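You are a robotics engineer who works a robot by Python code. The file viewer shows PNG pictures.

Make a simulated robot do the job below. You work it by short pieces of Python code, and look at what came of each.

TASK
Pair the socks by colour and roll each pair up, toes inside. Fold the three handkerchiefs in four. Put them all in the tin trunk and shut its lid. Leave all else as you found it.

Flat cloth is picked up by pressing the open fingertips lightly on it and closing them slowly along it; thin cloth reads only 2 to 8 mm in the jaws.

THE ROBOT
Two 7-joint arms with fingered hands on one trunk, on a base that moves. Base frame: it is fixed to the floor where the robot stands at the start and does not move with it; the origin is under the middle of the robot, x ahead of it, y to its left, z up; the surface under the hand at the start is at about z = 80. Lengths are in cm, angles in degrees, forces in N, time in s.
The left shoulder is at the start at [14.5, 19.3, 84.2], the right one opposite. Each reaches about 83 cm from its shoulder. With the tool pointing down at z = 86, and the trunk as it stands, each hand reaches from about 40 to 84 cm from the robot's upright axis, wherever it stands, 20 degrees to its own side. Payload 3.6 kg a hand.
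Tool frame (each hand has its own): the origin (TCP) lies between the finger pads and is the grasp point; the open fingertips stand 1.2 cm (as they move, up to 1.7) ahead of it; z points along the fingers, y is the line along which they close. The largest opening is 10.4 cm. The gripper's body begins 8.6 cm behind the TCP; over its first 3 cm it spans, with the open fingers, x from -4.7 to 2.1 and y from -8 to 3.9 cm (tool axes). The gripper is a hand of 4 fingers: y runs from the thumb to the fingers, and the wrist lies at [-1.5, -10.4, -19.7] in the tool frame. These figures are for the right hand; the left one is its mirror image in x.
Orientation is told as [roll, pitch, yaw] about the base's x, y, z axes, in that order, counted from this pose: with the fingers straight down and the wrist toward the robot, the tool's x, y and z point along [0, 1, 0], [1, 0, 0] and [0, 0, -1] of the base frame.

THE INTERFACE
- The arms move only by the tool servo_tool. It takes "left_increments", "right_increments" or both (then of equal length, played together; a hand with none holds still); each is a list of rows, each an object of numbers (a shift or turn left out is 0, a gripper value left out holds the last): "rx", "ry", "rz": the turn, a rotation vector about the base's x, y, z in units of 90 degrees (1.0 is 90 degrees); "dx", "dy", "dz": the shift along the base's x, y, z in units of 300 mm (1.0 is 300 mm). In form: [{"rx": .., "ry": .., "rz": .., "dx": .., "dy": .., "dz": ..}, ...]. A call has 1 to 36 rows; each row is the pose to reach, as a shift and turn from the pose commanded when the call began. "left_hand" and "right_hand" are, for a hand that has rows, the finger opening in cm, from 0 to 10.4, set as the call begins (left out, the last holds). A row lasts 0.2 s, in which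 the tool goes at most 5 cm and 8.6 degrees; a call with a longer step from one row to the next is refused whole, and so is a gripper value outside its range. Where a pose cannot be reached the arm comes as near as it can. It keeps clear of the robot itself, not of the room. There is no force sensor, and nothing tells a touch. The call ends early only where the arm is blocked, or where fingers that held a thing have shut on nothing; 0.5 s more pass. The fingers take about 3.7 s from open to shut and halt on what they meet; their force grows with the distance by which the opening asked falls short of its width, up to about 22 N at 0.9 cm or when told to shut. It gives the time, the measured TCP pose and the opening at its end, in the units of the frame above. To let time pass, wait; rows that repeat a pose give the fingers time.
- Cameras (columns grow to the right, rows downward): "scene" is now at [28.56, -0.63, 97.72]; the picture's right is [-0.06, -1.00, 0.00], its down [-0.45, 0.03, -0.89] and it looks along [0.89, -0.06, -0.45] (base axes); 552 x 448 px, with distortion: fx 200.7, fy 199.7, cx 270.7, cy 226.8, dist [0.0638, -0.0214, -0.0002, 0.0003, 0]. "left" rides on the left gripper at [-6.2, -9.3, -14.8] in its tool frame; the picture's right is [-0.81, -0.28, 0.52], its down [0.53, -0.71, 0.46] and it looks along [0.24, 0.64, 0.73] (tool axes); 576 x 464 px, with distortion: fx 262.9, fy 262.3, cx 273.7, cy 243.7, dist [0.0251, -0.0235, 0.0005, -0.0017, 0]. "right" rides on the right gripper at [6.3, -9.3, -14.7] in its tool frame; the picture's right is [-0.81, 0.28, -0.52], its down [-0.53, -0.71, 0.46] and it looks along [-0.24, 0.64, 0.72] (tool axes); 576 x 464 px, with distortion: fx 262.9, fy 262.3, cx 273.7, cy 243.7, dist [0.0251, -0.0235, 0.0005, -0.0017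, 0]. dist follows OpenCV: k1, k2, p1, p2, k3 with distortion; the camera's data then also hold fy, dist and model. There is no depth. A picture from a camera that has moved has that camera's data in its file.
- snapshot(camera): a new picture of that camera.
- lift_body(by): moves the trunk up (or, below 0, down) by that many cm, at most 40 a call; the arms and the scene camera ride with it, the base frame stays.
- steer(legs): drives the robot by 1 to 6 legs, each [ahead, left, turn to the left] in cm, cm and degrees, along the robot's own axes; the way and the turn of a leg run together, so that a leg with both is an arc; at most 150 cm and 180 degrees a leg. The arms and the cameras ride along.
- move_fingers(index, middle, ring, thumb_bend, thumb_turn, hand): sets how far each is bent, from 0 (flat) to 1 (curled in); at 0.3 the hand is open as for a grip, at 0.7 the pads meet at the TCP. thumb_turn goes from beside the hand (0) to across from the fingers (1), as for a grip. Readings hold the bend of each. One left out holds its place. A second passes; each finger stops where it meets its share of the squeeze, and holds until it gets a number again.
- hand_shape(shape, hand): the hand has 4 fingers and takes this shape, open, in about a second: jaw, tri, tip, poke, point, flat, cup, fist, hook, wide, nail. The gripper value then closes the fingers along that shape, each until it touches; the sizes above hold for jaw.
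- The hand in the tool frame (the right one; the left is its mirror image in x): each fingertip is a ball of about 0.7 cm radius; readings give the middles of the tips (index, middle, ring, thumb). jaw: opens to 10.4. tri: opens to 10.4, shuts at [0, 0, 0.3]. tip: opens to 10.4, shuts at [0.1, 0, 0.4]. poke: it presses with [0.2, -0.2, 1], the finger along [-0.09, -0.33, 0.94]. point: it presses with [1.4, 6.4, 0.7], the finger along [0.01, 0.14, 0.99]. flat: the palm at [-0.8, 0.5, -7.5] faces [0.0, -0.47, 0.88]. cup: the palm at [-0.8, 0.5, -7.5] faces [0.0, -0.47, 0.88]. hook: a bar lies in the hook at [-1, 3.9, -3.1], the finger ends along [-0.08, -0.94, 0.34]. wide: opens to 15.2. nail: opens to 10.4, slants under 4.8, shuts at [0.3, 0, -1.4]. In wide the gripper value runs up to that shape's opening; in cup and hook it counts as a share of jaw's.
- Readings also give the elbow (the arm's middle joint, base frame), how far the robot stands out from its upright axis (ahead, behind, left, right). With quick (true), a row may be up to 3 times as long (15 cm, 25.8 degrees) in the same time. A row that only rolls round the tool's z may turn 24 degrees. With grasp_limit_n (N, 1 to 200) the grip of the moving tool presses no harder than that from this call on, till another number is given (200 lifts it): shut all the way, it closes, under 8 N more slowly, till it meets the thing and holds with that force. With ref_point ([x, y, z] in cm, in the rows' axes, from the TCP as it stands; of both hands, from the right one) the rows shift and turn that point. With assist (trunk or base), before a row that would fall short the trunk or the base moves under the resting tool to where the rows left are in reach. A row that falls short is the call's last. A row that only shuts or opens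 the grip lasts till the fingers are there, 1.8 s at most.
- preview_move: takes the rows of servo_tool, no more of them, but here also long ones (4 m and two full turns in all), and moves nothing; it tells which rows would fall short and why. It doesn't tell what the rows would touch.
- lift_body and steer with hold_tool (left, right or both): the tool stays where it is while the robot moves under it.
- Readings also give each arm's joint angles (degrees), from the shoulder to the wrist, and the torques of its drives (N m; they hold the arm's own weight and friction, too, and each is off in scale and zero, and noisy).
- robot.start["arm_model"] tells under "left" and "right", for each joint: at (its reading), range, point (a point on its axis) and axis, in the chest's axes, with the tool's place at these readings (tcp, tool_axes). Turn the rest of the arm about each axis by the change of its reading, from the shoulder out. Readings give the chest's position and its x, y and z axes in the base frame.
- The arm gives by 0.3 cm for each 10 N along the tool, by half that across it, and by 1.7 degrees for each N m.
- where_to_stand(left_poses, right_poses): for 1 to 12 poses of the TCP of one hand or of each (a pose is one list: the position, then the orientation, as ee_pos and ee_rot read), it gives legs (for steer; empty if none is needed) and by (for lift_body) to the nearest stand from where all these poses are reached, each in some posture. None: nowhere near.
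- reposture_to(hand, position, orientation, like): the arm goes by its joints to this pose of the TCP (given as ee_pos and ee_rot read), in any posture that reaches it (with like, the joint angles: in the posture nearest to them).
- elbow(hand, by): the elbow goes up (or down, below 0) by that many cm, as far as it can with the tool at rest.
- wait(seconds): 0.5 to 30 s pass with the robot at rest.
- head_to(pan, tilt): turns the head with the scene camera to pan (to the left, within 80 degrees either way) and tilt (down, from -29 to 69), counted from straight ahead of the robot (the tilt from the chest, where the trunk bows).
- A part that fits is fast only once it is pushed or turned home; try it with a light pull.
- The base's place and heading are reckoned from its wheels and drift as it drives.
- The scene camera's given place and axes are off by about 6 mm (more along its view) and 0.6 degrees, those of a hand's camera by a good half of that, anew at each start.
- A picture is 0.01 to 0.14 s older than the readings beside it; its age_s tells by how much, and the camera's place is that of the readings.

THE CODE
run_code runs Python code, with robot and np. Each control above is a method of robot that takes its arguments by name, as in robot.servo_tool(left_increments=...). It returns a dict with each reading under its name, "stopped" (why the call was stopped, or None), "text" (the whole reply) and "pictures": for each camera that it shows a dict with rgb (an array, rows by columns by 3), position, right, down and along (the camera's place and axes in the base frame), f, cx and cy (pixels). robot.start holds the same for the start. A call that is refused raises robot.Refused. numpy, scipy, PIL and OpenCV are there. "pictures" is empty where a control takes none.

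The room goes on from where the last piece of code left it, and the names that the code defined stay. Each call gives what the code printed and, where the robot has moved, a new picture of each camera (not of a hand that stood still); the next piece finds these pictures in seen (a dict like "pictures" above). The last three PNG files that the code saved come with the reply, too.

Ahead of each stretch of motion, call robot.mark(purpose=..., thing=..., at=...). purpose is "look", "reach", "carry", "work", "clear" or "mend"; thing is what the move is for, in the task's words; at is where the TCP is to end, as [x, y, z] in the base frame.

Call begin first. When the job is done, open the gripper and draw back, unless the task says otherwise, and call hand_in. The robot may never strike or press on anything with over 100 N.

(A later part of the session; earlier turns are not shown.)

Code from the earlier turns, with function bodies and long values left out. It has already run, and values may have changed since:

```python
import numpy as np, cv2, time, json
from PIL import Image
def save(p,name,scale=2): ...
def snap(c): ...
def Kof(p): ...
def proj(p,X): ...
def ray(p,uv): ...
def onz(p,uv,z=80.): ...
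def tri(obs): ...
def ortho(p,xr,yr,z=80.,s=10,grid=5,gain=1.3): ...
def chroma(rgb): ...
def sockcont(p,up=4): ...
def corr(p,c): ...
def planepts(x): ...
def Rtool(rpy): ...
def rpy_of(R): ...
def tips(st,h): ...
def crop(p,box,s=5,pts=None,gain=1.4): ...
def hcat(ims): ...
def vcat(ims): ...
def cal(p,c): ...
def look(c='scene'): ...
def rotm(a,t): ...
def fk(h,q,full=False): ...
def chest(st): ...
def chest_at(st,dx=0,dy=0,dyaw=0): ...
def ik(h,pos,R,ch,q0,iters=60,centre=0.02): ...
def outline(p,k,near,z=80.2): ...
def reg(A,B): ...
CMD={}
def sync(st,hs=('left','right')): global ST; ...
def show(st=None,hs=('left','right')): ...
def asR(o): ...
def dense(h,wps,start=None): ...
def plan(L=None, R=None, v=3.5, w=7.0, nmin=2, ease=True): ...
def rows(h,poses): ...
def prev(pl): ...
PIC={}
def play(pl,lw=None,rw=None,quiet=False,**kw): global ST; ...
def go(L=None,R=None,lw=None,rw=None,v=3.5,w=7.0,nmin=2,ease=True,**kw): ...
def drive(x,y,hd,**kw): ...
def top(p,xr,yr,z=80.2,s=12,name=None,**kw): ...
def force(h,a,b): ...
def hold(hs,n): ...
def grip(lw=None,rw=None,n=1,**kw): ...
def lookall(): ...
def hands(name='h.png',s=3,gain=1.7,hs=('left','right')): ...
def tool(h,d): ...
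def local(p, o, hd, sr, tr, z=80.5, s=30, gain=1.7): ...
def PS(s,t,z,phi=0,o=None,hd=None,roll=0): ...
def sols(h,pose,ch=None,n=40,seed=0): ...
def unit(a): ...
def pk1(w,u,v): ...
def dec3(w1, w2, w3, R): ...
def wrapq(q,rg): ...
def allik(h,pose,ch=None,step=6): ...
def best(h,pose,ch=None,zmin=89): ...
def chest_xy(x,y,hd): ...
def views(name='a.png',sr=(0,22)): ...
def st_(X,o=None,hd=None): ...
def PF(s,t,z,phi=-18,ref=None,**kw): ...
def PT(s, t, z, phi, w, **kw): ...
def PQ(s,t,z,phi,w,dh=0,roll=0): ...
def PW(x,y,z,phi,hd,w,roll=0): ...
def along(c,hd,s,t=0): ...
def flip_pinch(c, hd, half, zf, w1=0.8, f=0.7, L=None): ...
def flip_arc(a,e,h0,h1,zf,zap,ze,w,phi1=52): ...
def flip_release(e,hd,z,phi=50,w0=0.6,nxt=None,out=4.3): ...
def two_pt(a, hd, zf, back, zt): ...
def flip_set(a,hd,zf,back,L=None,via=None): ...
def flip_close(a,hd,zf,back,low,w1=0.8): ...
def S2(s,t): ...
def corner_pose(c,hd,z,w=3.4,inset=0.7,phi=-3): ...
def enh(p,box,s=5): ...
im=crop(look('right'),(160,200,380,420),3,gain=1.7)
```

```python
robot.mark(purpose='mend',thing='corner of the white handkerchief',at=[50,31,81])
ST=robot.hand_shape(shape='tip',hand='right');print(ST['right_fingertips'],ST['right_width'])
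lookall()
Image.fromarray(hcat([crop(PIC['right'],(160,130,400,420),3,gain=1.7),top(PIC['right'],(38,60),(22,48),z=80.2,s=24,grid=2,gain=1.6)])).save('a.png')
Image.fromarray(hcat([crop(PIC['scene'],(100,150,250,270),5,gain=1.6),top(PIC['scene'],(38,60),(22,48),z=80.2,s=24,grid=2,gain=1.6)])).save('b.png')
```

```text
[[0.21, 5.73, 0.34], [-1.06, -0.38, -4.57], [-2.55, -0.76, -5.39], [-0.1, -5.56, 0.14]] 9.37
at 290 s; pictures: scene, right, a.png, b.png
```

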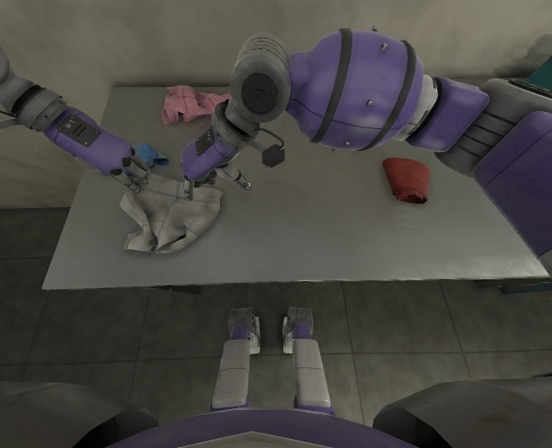

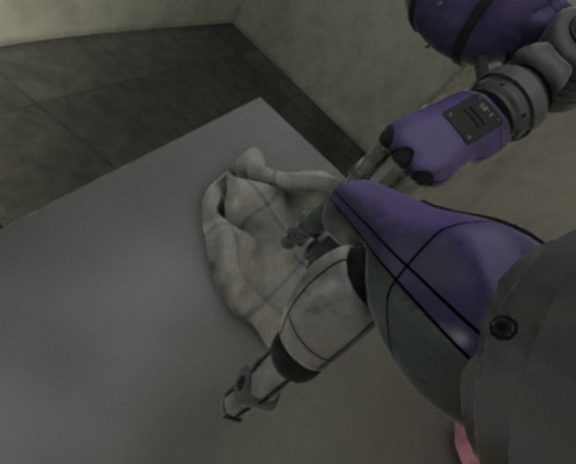

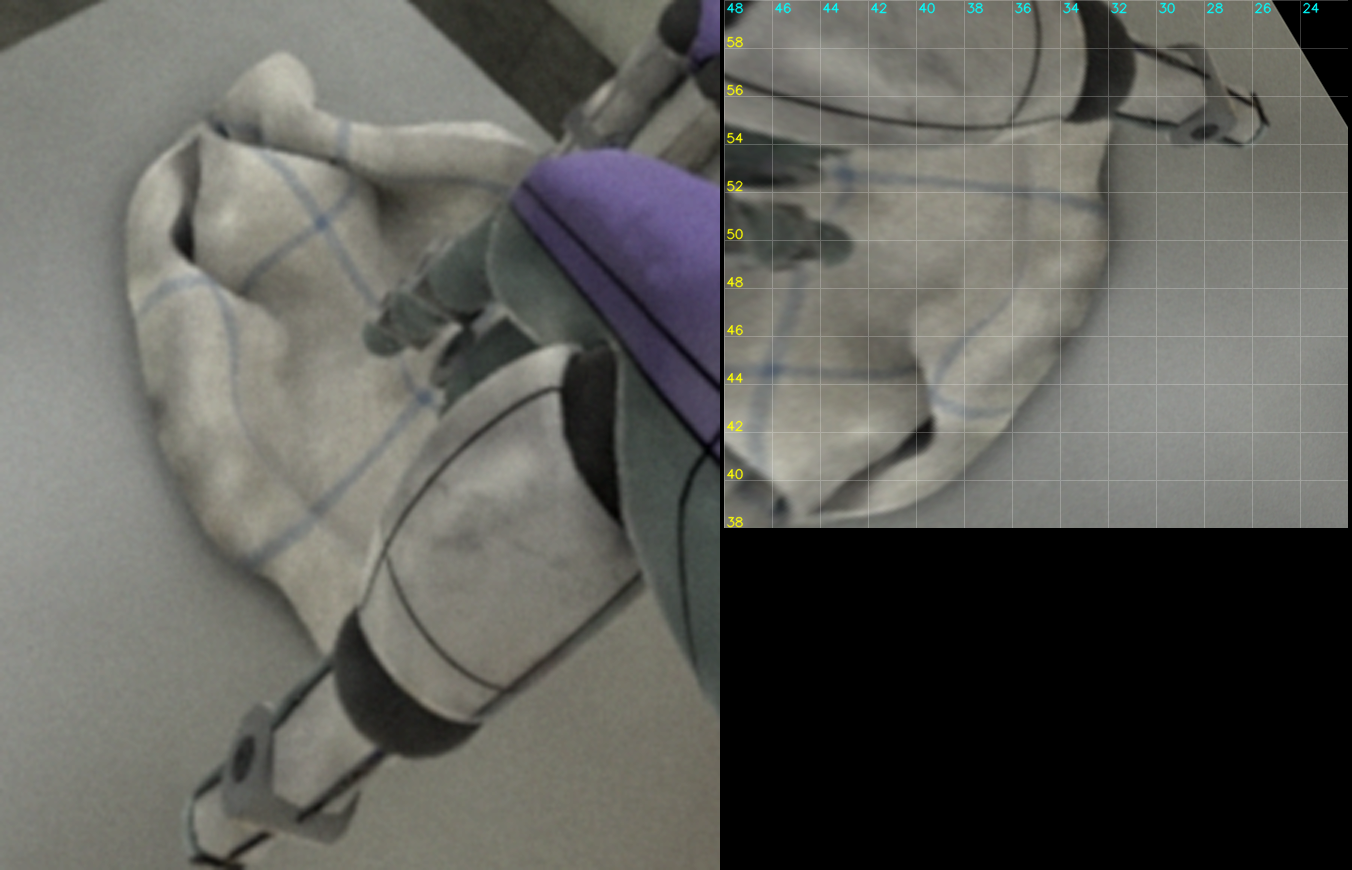

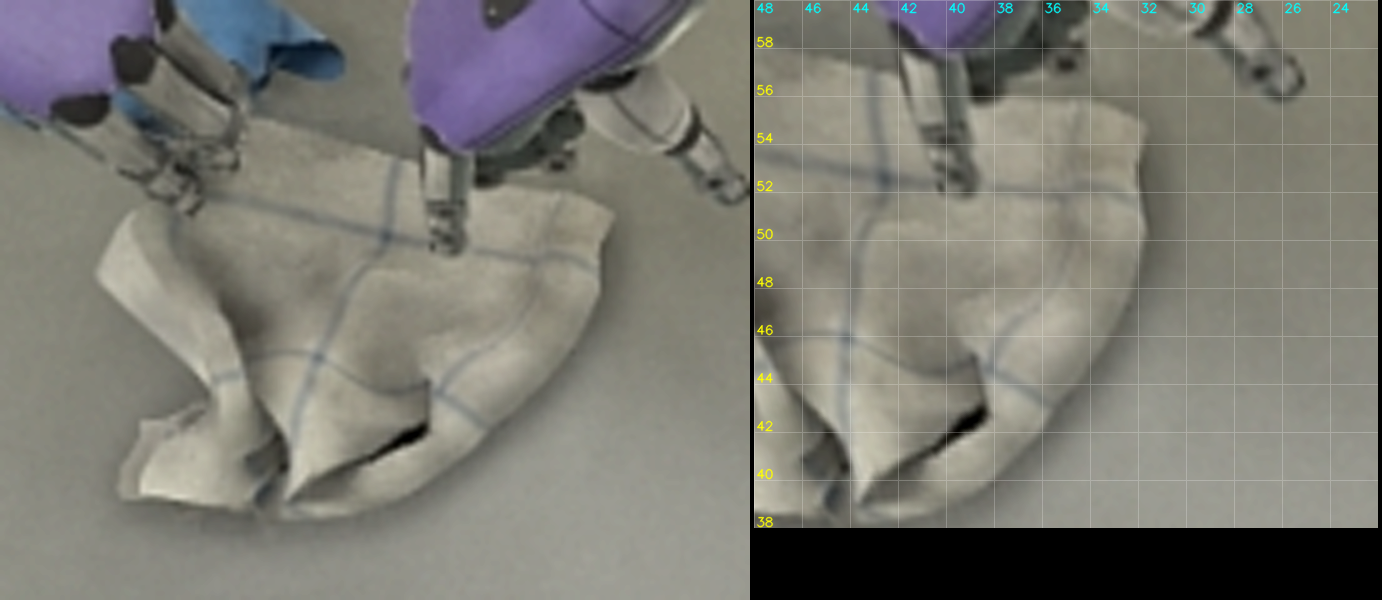

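```python
A=np.array([55.0,31.7])
go(R=[corner_pose(A,122,84.5,3.4,1.0,-2)],rw=3.4,nmin=11,ease=False)
print(ST['right_fingertips'])
im=crop(look('right'),(160,200,380,420),3,gain=1.7)
Image.fromarray(hcat([im,top(look('right'),(44,62),(26,44),z=80.2,s=34,grid=2,gain=1.6)])).save('a.png')
```

```text
t 294.5 stopped None base [14.73, 16.82, 5.3] chest [19.98, 16.86, 118.04] out [53.0, 26.0, 54.0, 28.0]
right [53.24, 34.55, 84.46] [-0.1, -1.9, 122.2] cmd [53.19 34.6  84.5 ] w 3.3 q [91.1, 9.0, -79.1, 84.9, 91.6, -66.3, -49.8] el [51.7, -1.7, 103.5]
   tips [[51.86, 36.41, 84.13], [54.3, 34.56, 89.2], [55.8, 35.06, 89.99], [54.53, 32.43, 84.11]] tq [15.28, -2.88, 6.49, 3.33, 0.5, 0.34, -0.02]
[[0.18, 2.3, 0.41], [-0.91, -0.4, -4.75], [-2.45, -0.75, -5.55], [0.04, -2.49, 0.27]]
at 295 s; pictures: scene, right, a.png
```

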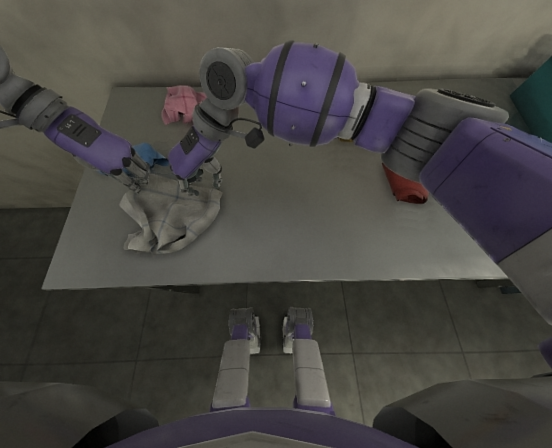

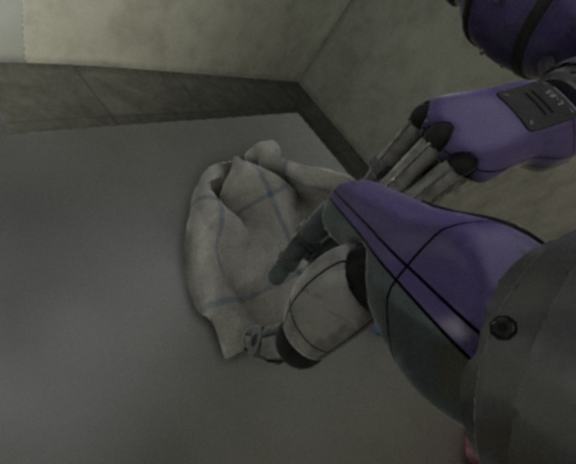

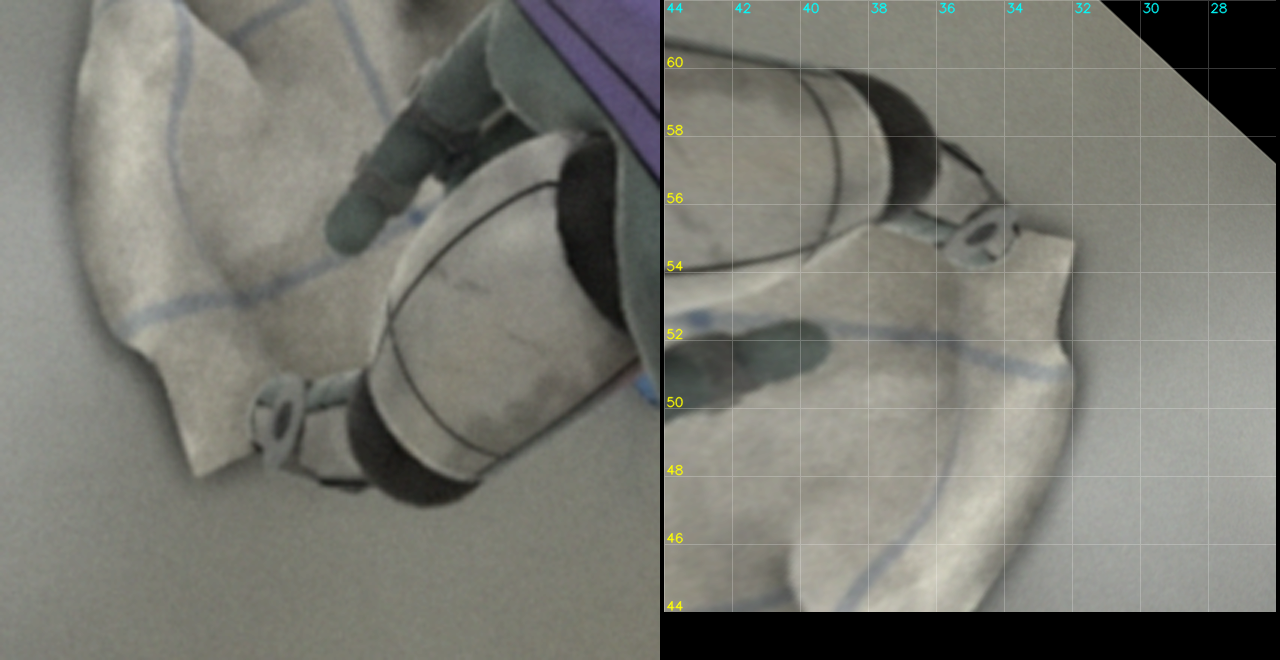

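```python
A=np.array([54.9,32.0])
go(R=[corner_pose(A,124,81.0,3.4,1.1,-2)],v=1.4)
grip(rw=0,n=10)
print(ST['right_fingertips'])
hands(hs=('right',))
```

```text
t 296.0 stopped None base [14.73, 16.81, 5.3] chest [19.93, 16.83, 118.05] out [53.0, 26.0, 54.0, 27.0]
right [52.97, 34.94, 81.3] [-0.2, -1.7, 123.8] cmd [52.93 34.92 81.  ] w 3.54 q [88.2, 7.2, -80.3, 80.6, 90.6, -65.3, -54.6] el [50.9, -0.7, 102.0]
   tips [[51.54, 36.76, 80.96], [54.01, 34.99, 86.04], [55.5, 35.53, 86.83], [54.45, 32.84, 80.95]] tq [13.13, -3.07, 3.61, 2.39, 0.02, 0.29, -0.05]
t 300.8 stopped None base [14.73, 16.81, 5.3] chest [19.98, 16.86, 118.04] out [53.0, 26.0, 54.0, 27.0]
right [52.96, 34.95, 80.97] [-0.1, -1.9, 123.8] cmd [52.93 34.92 81.  ] w 0.0 q [87.8, 7.2, -80.3, 80.3, 90.7, -65.0, -55.1] el [50.8, -0.8, 101.8]
   tips [[53.22, 33.85, 81.24], [53.91, 35.16, 86.75], [55.39, 35.83, 87.57], [53.24, 35.66, 81.31]] tq [15.5, -3.09, 6.06, 3.33, 0.51, 0.34, -0.02]
[[0.4, -1.05, -0.31], [-0.92, -0.16, -5.79], [-2.52, -0.4, -6.61], [-0.63, 0.44, -0.32]]
at 301 s; pictures: scene, right, h.png
```

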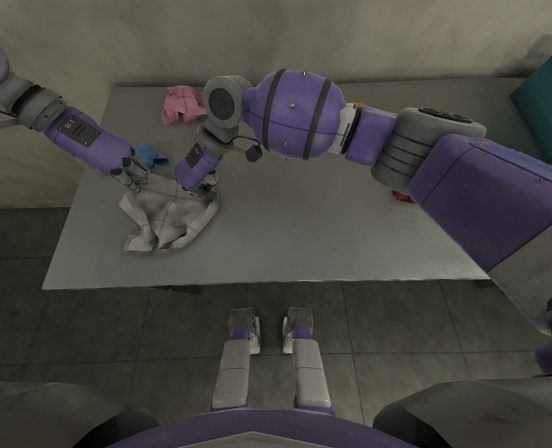

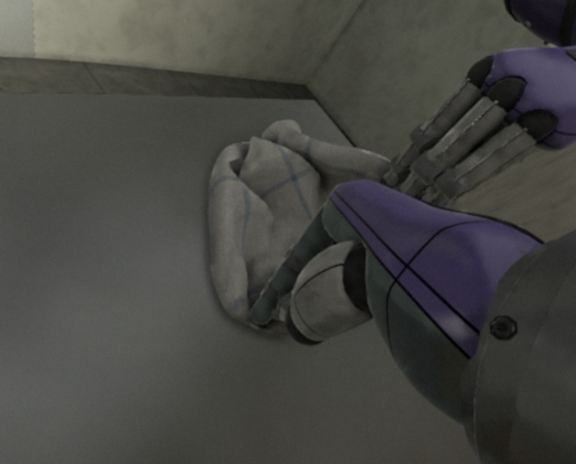

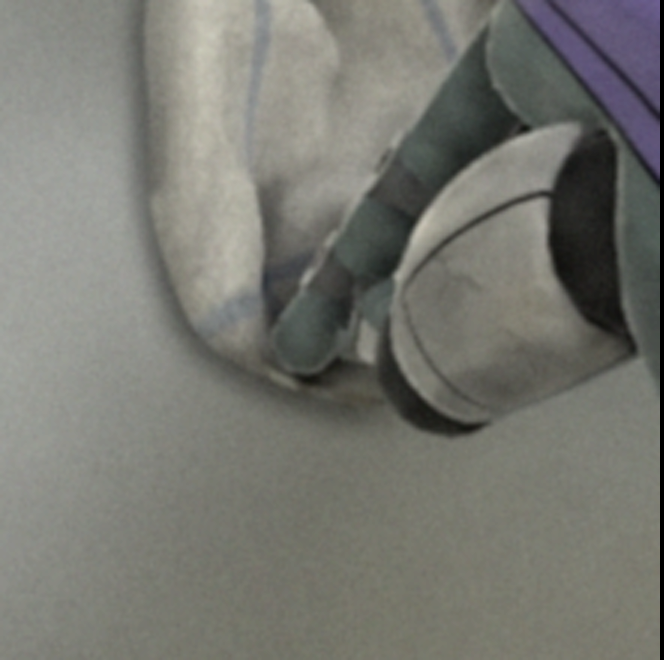

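```python
go(R=[(CMD['right'][0]+[-.8,-1,4.5],None)],v=1.4)
lookall()
Image.fromarray(hcat([crop(PIC['right'],(160,200,380,420),3,gain=1.7),crop(PIC['scene'],(130,150,250,250),6,gain=1.6)])).save('a.png')
```

```text
t 302.5 stopped None base [14.73, 16.82, 5.3] chest [19.98, 16.86, 118.03] out [52.0, 26.0, 54.0, 28.0]
right [52.13, 33.94, 85.5] [-0.1, -1.9, 123.7] cmd [52.13 33.92 85.5 ] w 0.0 q [91.9, 10.4, -79.3, 88.6, 92.4, -66.9, -48.6] el [51.9, -2.4, 103.9]
   tips [[52.12, 33.14, 85.61], [53.16, 34.14, 91.44], [54.45, 34.89, 92.18], [52.54, 34.42, 85.44]] tq [15.56, -2.92, 6.54, 2.73, 0.56, 0.33, -0.03]
at 302 s; pictures: scene, right, a.png
```

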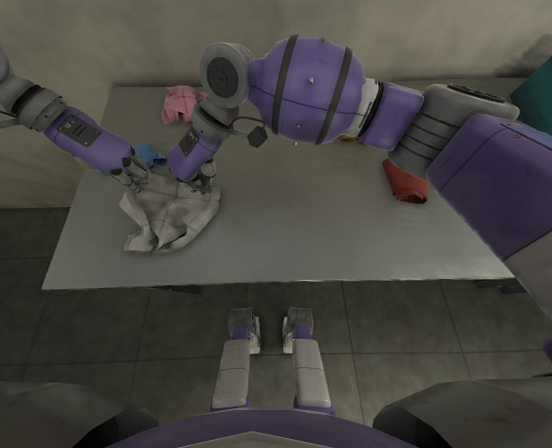

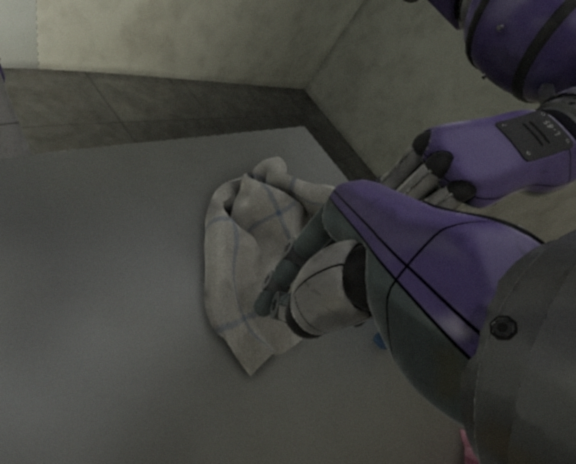

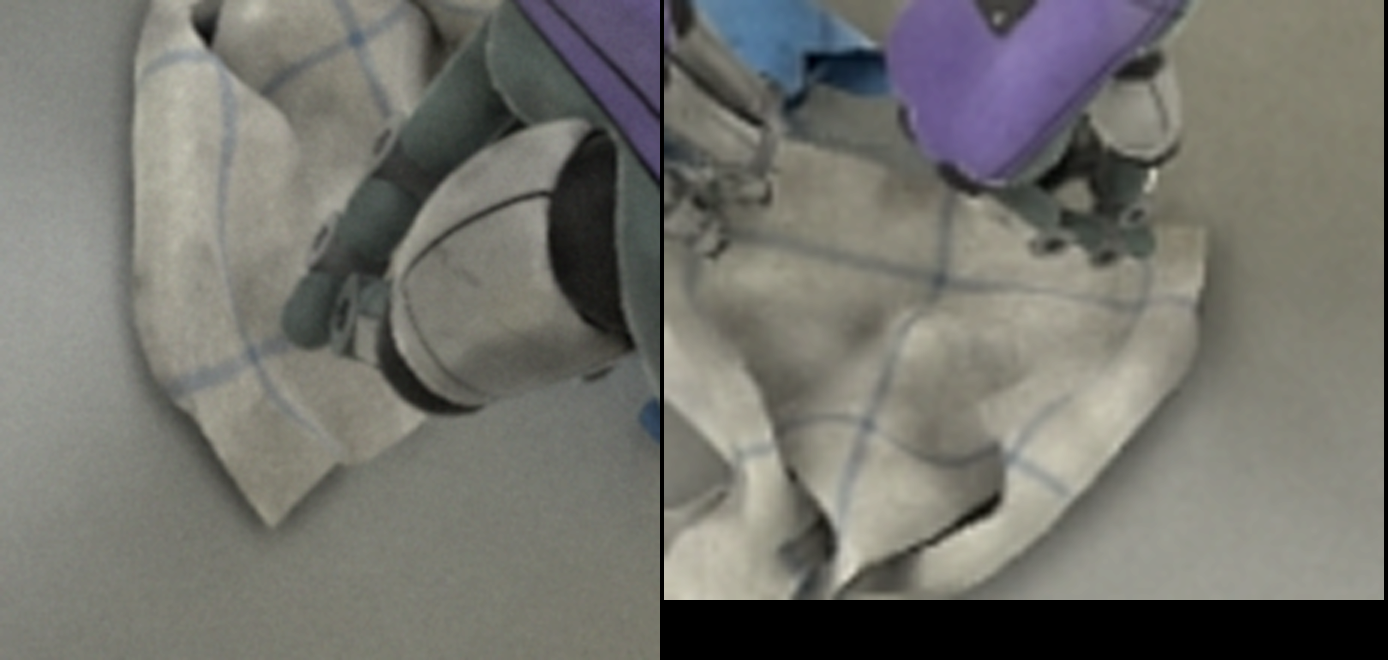

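```python
import time
lookall()
show()
from PIL import Image
Image.fromarray(PIC['scene']['rgb']).resize((1104,896),Image.LANCZOS).save('s.png')
hands('h.png')
top(PIC['scene'],(30,100),(-25,75),80.2,10,'t.png')
```

```text
t 302.5 stopped None base [14.73, 16.82, 5.3] chest [19.98, 16.86, 118.03] out [52.0, 26.0, 54.0, 28.0]
left [50.55, 47.28, 87.98] [0.1, 0.1, -107.9] cmd [50.55 47.28 87.98] w 0.0 q [59.2, 64.3, -32.5, 103.5, 106.0, -93.2, -84.0] el [27.3, 64.4, 105.6]
   tips [[49.77, 47.24, 87.66], [51.71, 46.78, 87.42], [53.27, 46.58, 87.95], [50.9, 48.19, 87.47]] tq [8.06, 7.75, 6.55, 1.3, 0.89, -0.07, 0.01]
right [52.13, 33.94, 85.5] [-0.1, -1.9, 123.7] cmd [52.13 33.92 85.5 ] w 0.0 q [91.9, 10.4, -79.3, 88.6, 92.4, -66.9, -48.6] el [51.9, -2.4, 103.9]
   tips [[52.12, 33.14, 85.61], [53.16, 34.14, 91.44], [54.45, 34.89, 92.18], [52.54, 34.42, 85.44]] tq [15.56, -2.92, 6.54, 2.73, 0.56, 0.33, -0.03]
at 302 s; pictures: s.png, h.png, t.png
```

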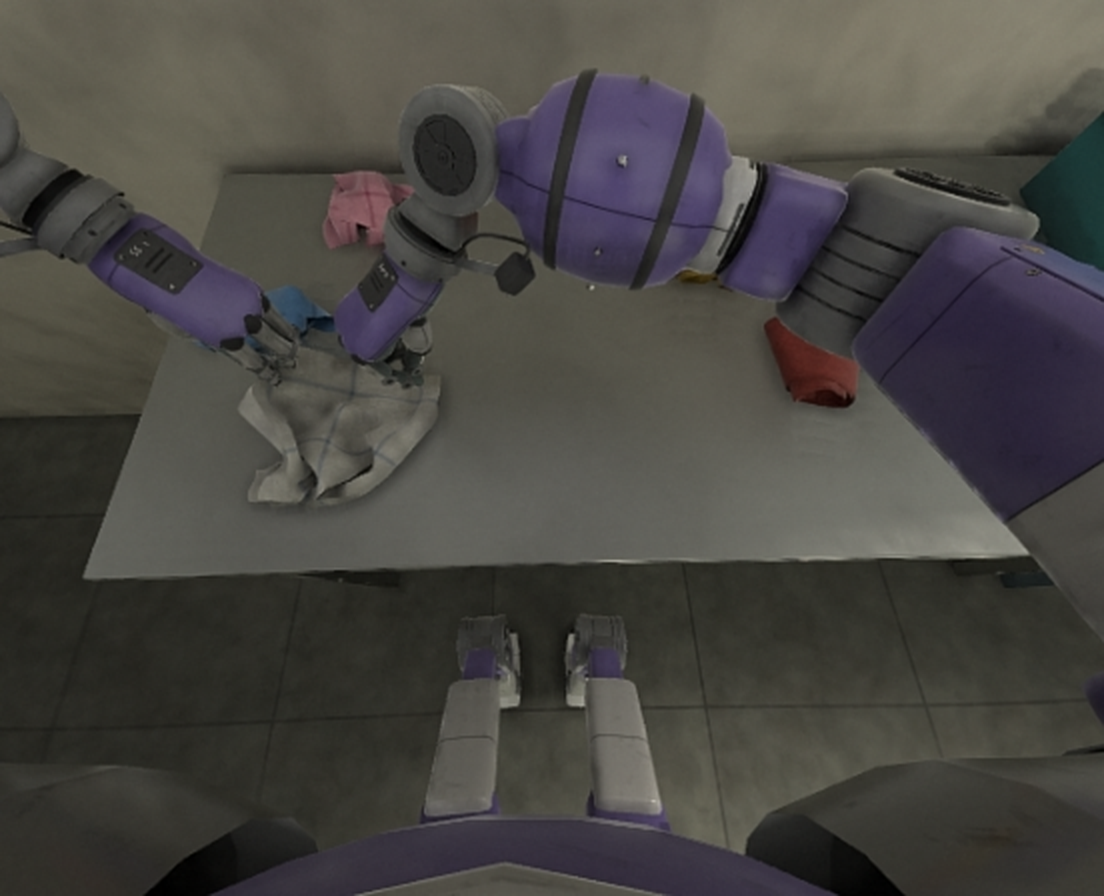

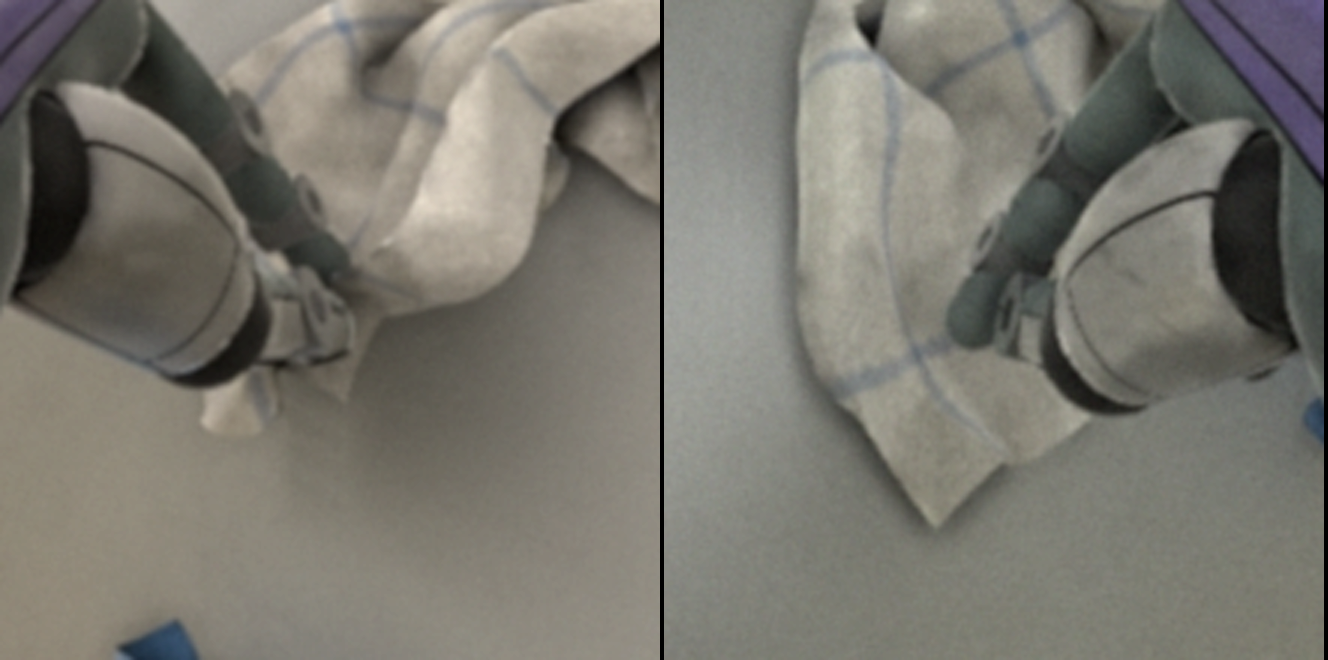

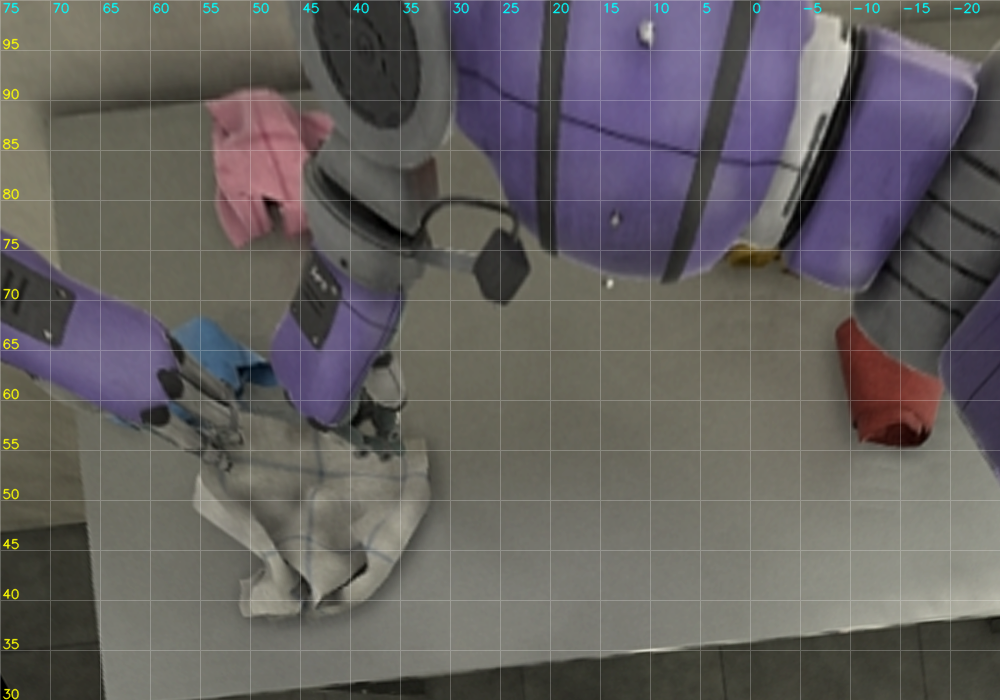

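```python
pr=look('right');pl_=look('left');ps=look('scene')
a=local(pr,(54.9,32),180,(-4,20),(-20,4),z=80.4,s=28)
b=local(ps,(54.9,32),180,(-4,20),(-20,4),z=80.4,s=28)
Image.fromarray(hcat([a,b])).save('a.png')
Image.fromarray(hcat([crop(pl_,(0,0,576,464),1.4,gain=1.5),crop(pr,(0,0,576,464),1.4,gain=1.5)])).save('b.png')
print(onz(pr,[[160+(935-664)/3,200+525/3],[160+(1005-664)/3,200+463/3],[160+(858-664)/3,200+405/3],[160+(920-664)/3,200+358/3]],80.4))
```

```text
[[56.01840347 32.85275575 80.4       ]
 [55.98845739 35.50385043 80.4       ]
 [52.5015307  32.61833033 80.4       ]
 [52.36109222 34.85576539 80.4       ]]
at 302 s; pictures: a.png, b.png
```

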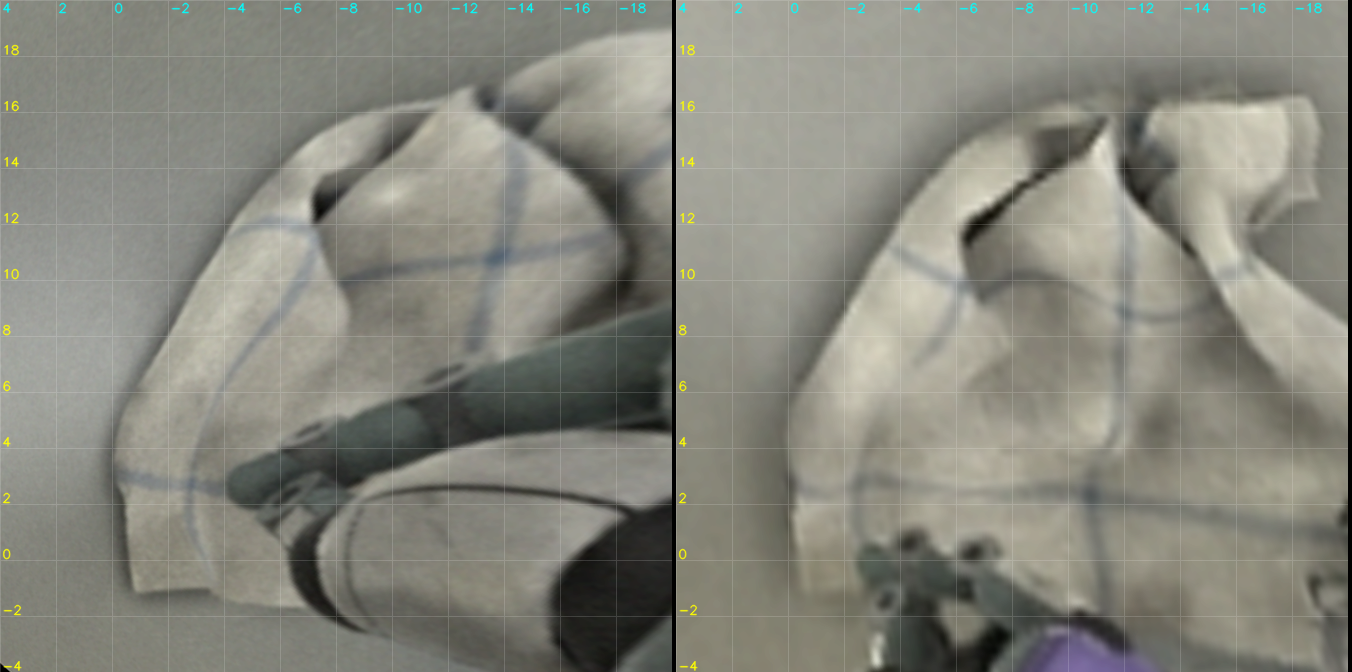

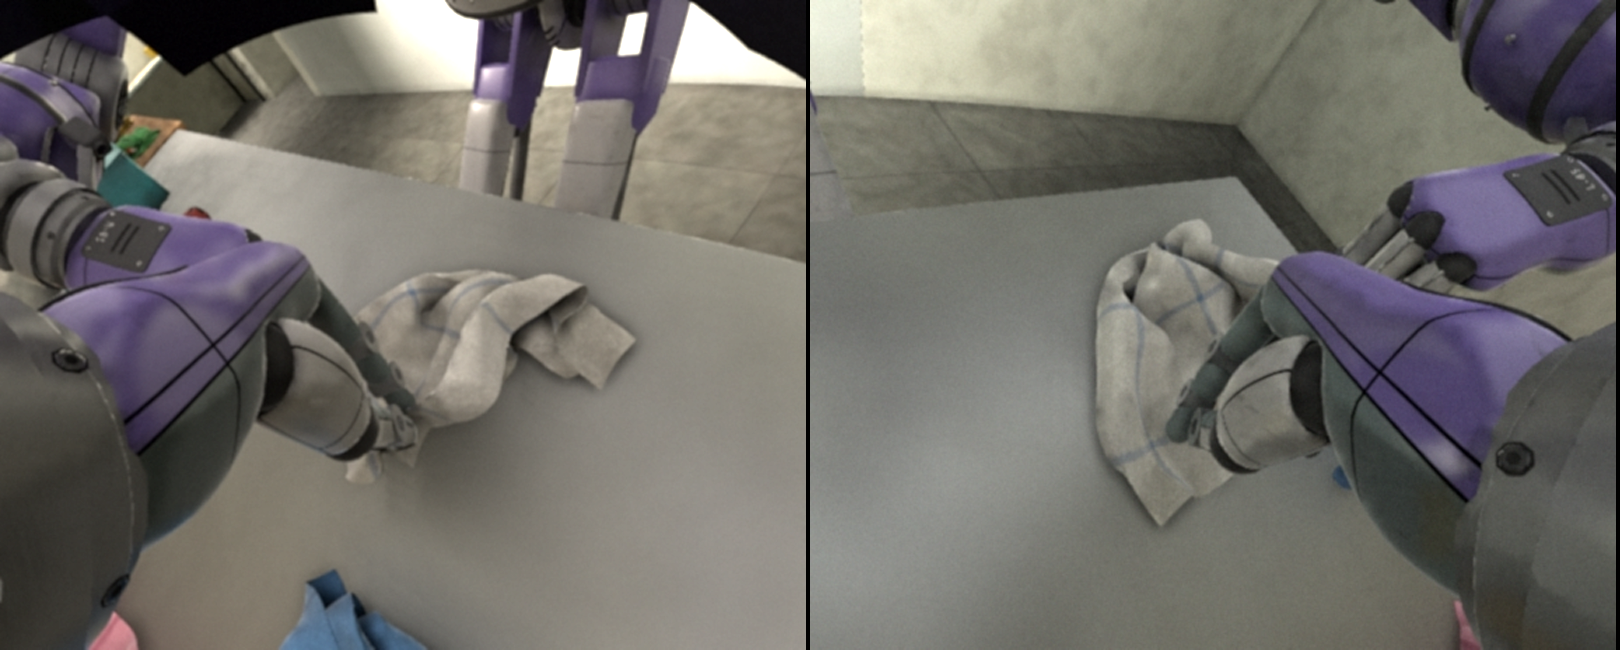

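```python
uvs=proj(ps,[[54.9+1.3,32+0.2,80.4]])[0];uvr=proj(pr,[[54.9+1.05,32+0.75,80.4]])[0]
print(tri([(ps,uvs),(pr,uvr)]))
A=np.array([56.05,32.5])
th=along(A,135,1.5)
W=5.6
def thumb_pose(th,hd,z,w,phi=-3):
    return (np.array([*along(th,hd,w/2+.72),z]),Rtool([0,phi,hd]))
P1=thumb_pose(th,135,83.2,W,-2);print(P1[0])
P2=thumb_pose(th,135,81.15,W,-2)
pl=plan(R=[P1,P2],v=1.5);print(prev(pl))
robot.mark(purpose='mend',thing='white handkerchief',at=P2[0].tolist())
r=robot.hand_shape(shape='jaw',hand='right');ST=r
go(R=[P1],rw=W,v=1.0,nmin=9)
hands('h.png')
```

```text
(array([55.66159379, 32.0174496 , 81.48993621]), array([0.19, 0.19]))
[52.50032396 36.04967604 83.2       ]
6 rows: every row is in reach
right fingertips at the last pose, as now bent (base frame): [[52.6, 35.3, 81.3], [53.4, 36.4, 87.1], [54.6, 37.4, 87.8], [52.8, 36.6, 81.2]]
True
t 305.5 stopped None base [14.73, 16.81, 5.3] chest [19.98, 16.87, 118.03] out [54.0, 26.0, 54.0, 26.0]
right [52.53, 36.03, 83.19] [0.1, -2.2, 135.0] cmd [52.5  36.05 83.2 ] w 5.59 q [91.0, 2.1, -79.5, 74.2, 96.8, -72.7, -65.7] el [51.4, 2.1, 103.4]
   tips [[49.62, 38.06, 82.93], [50.83, 39.24, 82.91], [51.9, 40.47, 83.31], [55.08, 33.54, 82.76]] tq [15.87, -3.93, 6.13, 3.2, 0.65, 0.15, 0.0]
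at 306 s; pictures: scene, right, h.png
```

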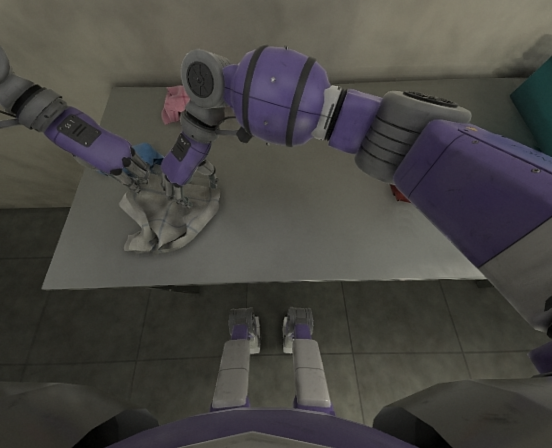

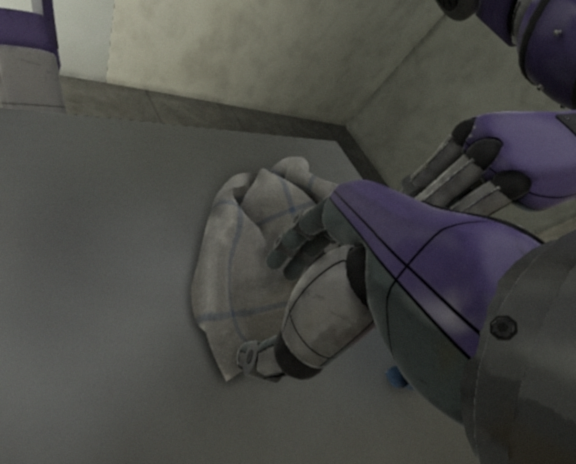

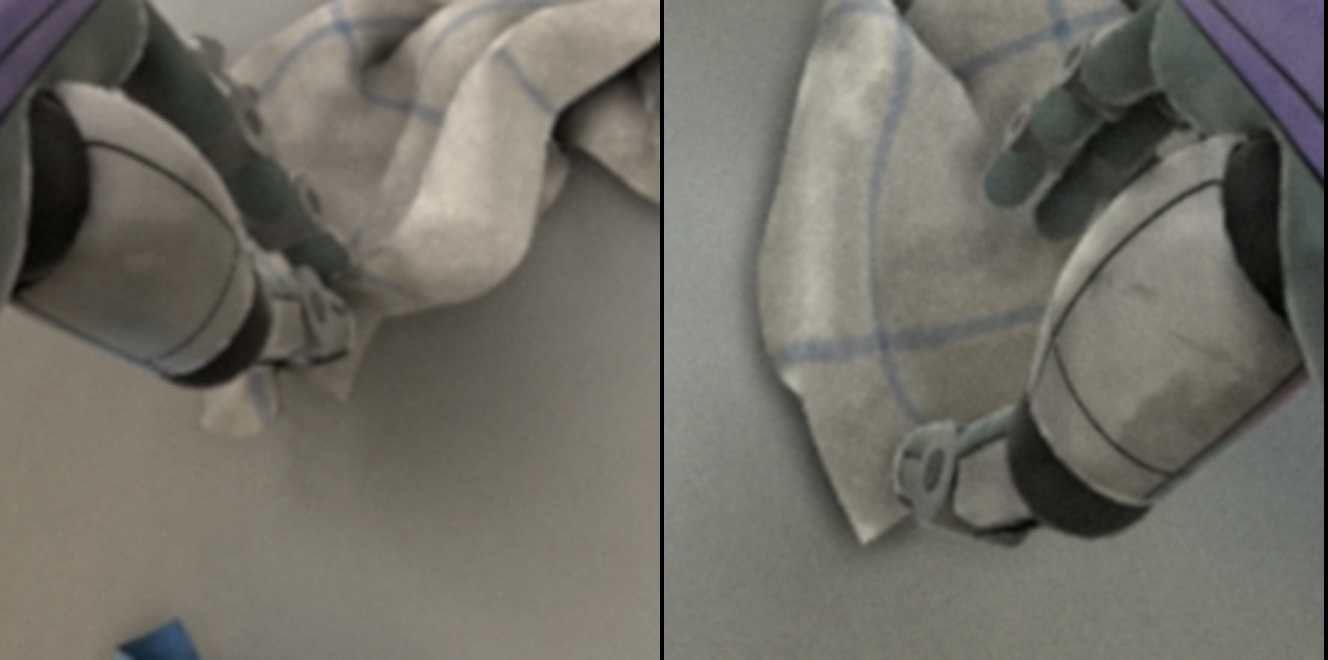

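```python
th=np.array([54.75,33.1])
P2=thumb_pose(th,135,81.15,W,-2)
robot.mark(purpose='reach',thing='white handkerchief',at=P2[0].tolist())
go(R=[P2],v=0.8,nmin=3)
ims=[crop(look('right'),(160,200,380,420),3,gain=1.7)]
grip(rw=0,n=1,grasp_limit_n=5)
ims.append(crop(look('right'),(160,200,380,420),3,gain=1.7))
Image.fromarray(hcat(ims)).save('h.png')
```

```text
t 306.8 stopped None base [14.73, 16.82, 5.3] chest [19.94, 16.85, 118.04] out [54.0, 26.0, 54.0, 26.0]
right [52.26, 35.62, 81.35] [-0.1, -2.1, 135.0] cmd [52.26 35.59 81.15] w 5.56 q [89.1, 2.6, -80.2, 73.9, 95.6, -71.6, -67.1] el [50.9, 1.8, 102.4]
   tips [[49.35, 37.65, 81.09], [50.56, 38.83, 81.07], [51.63, 40.06, 81.48], [54.75, 33.14, 80.85]] tq [14.02, -2.27, 4.03, 2.7, 0.21, 0.1, 0.02]
t 309.9 stopped None base [14.73, 16.82, 5.3] chest [19.97, 16.85, 118.03] out [54.0, 26.0, 54.0, 26.0]
right [52.27, 35.61, 81.23] [-0.1, -1.9, 135.0] cmd [52.26 35.59 81.15] w 0.0 q [89.0, 2.6, -80.3, 73.9, 95.4, -71.5, -67.0] el [50.9, 1.8, 102.4]
   tips [[51.92, 35.26, 80.94], [53.07, 36.35, 80.82], [54.29, 37.52, 81.22], [52.84, 35.18, 80.99]] tq [14.1, -3.29, 5.11, 2.84, 0.42, 0.22, -0.06]
at 310 s; pictures: scene, right, h.png
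```

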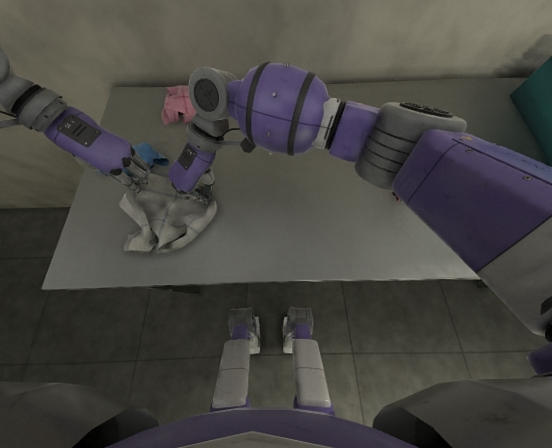

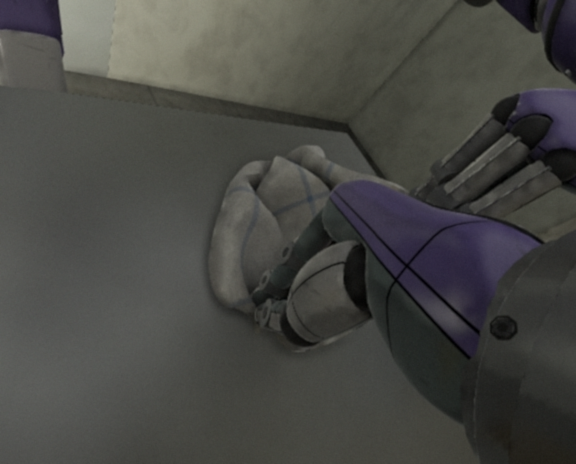

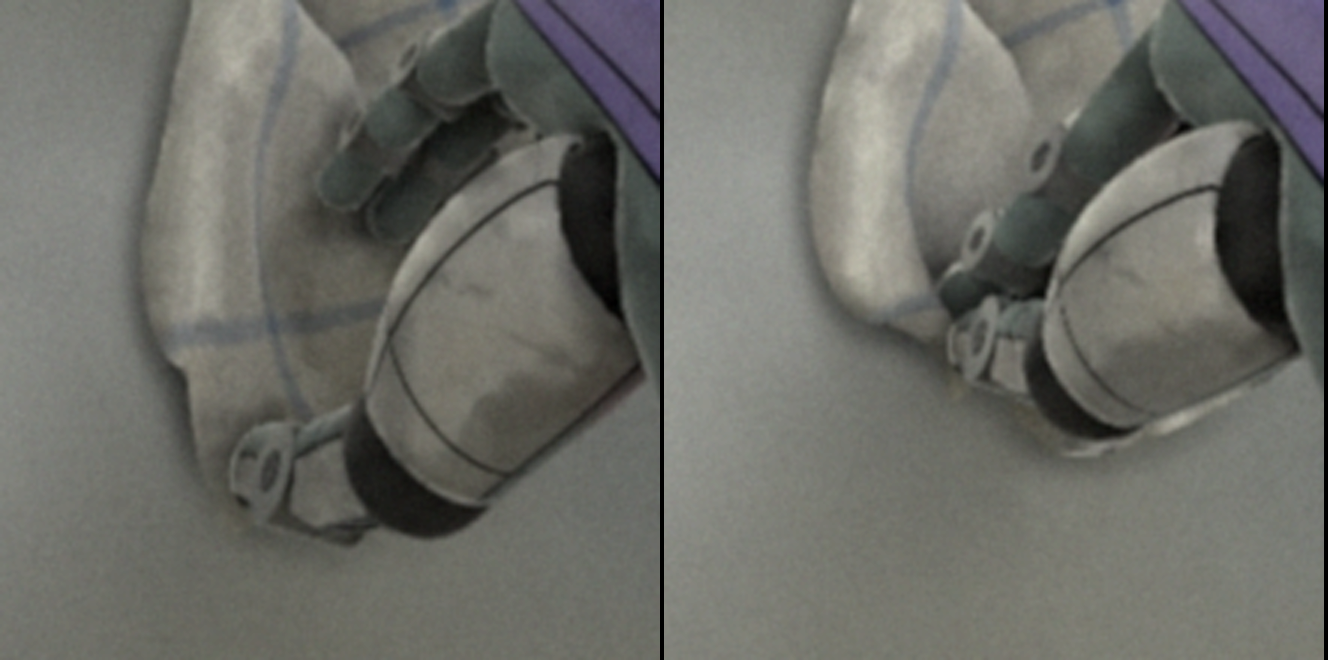

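```python
robot.mark(purpose='work',thing='white handkerchief',at=[52.3,34.5,87])
p,R_=CMD['right']
go(R=[(p+[0,0,2],None),(p+[0,-1.2,5.5],None)],v=1.2)
hands('h.png')
```

```text
t 311.8 stopped None base [14.73, 16.82, 5.3] chest [19.97, 16.86, 118.09] out [54.0, 26.0, 54.0, 26.0]
right [52.26, 34.36, 86.67] [-0.1, -2.0, 135.0] cmd [52.26 34.39 86.65] w 0.0 q [93.6, 6.0, -78.1, 81.6, 98.2, -74.4, -61.1] el [52.2, -0.0, 104.8]
   tips [[51.46, 34.17, 86.3], [52.9, 35.25, 86.43], [53.99, 36.53, 86.69], [52.7, 34.09, 86.51]] tq [16.11, -2.87, 6.49, 3.0, 0.64, 0.22, 0.05]
at 312 s; pictures: scene, right, h.png
```

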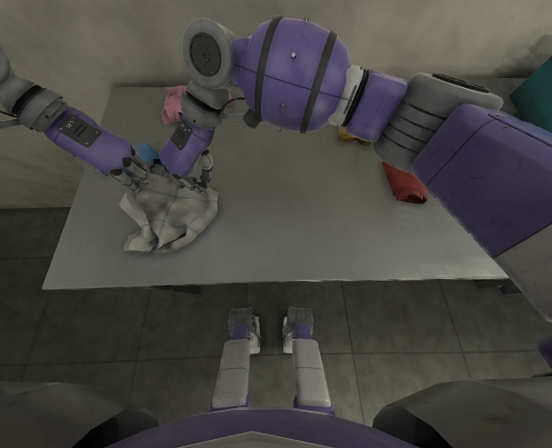

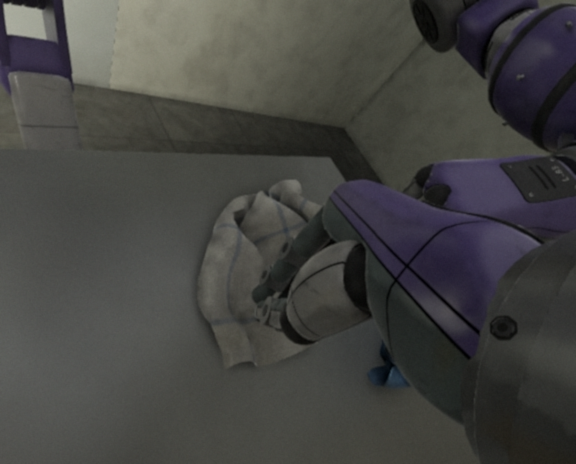

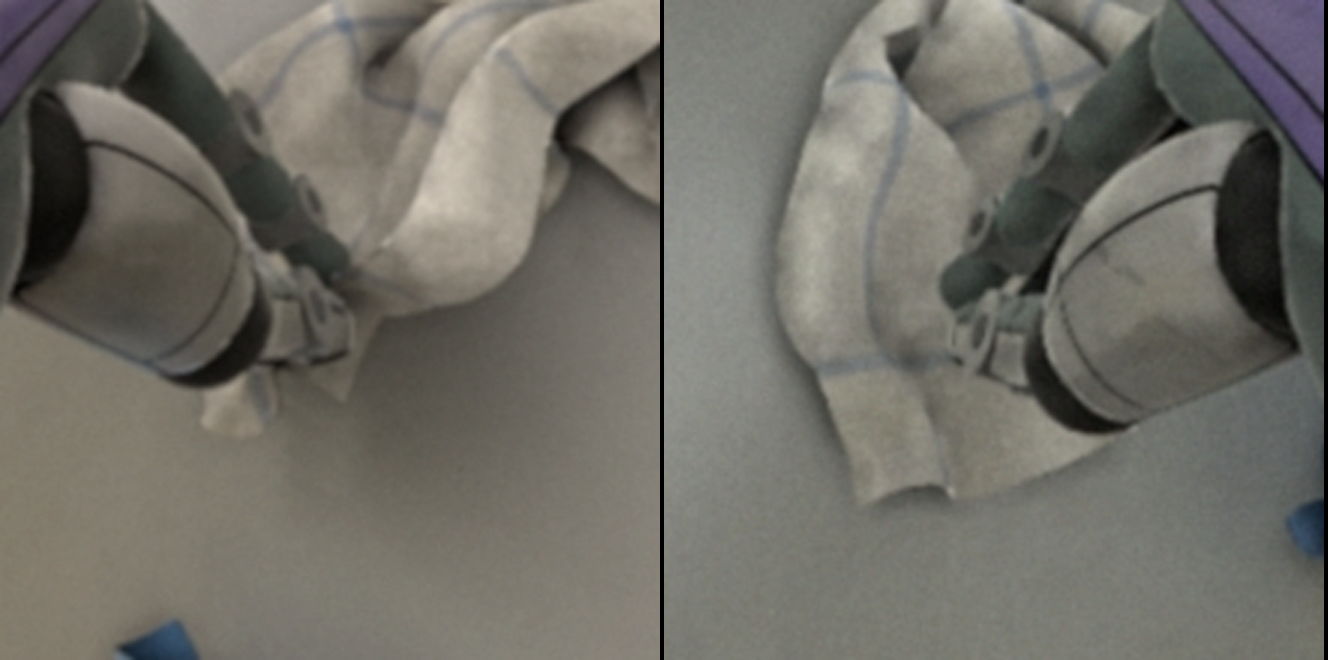

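```python
pr=look('right');ps=look('scene')
a=local(pr,(55,32),0,(-12,4),(-4,14),z=80.4,s=36)
b=local(ps,(55,32),0,(-12,4),(-4,14),z=80.4,s=36)
Image.fromarray(hcat([a,b])).save('a.png')
print(pr['position'],ps['position'])
```

```text
[ 54.43610686  23.75765779 101.24568306] [ 29.94568336  17.38043439 124.55064295]
at 312 s; pictures: a.png
```

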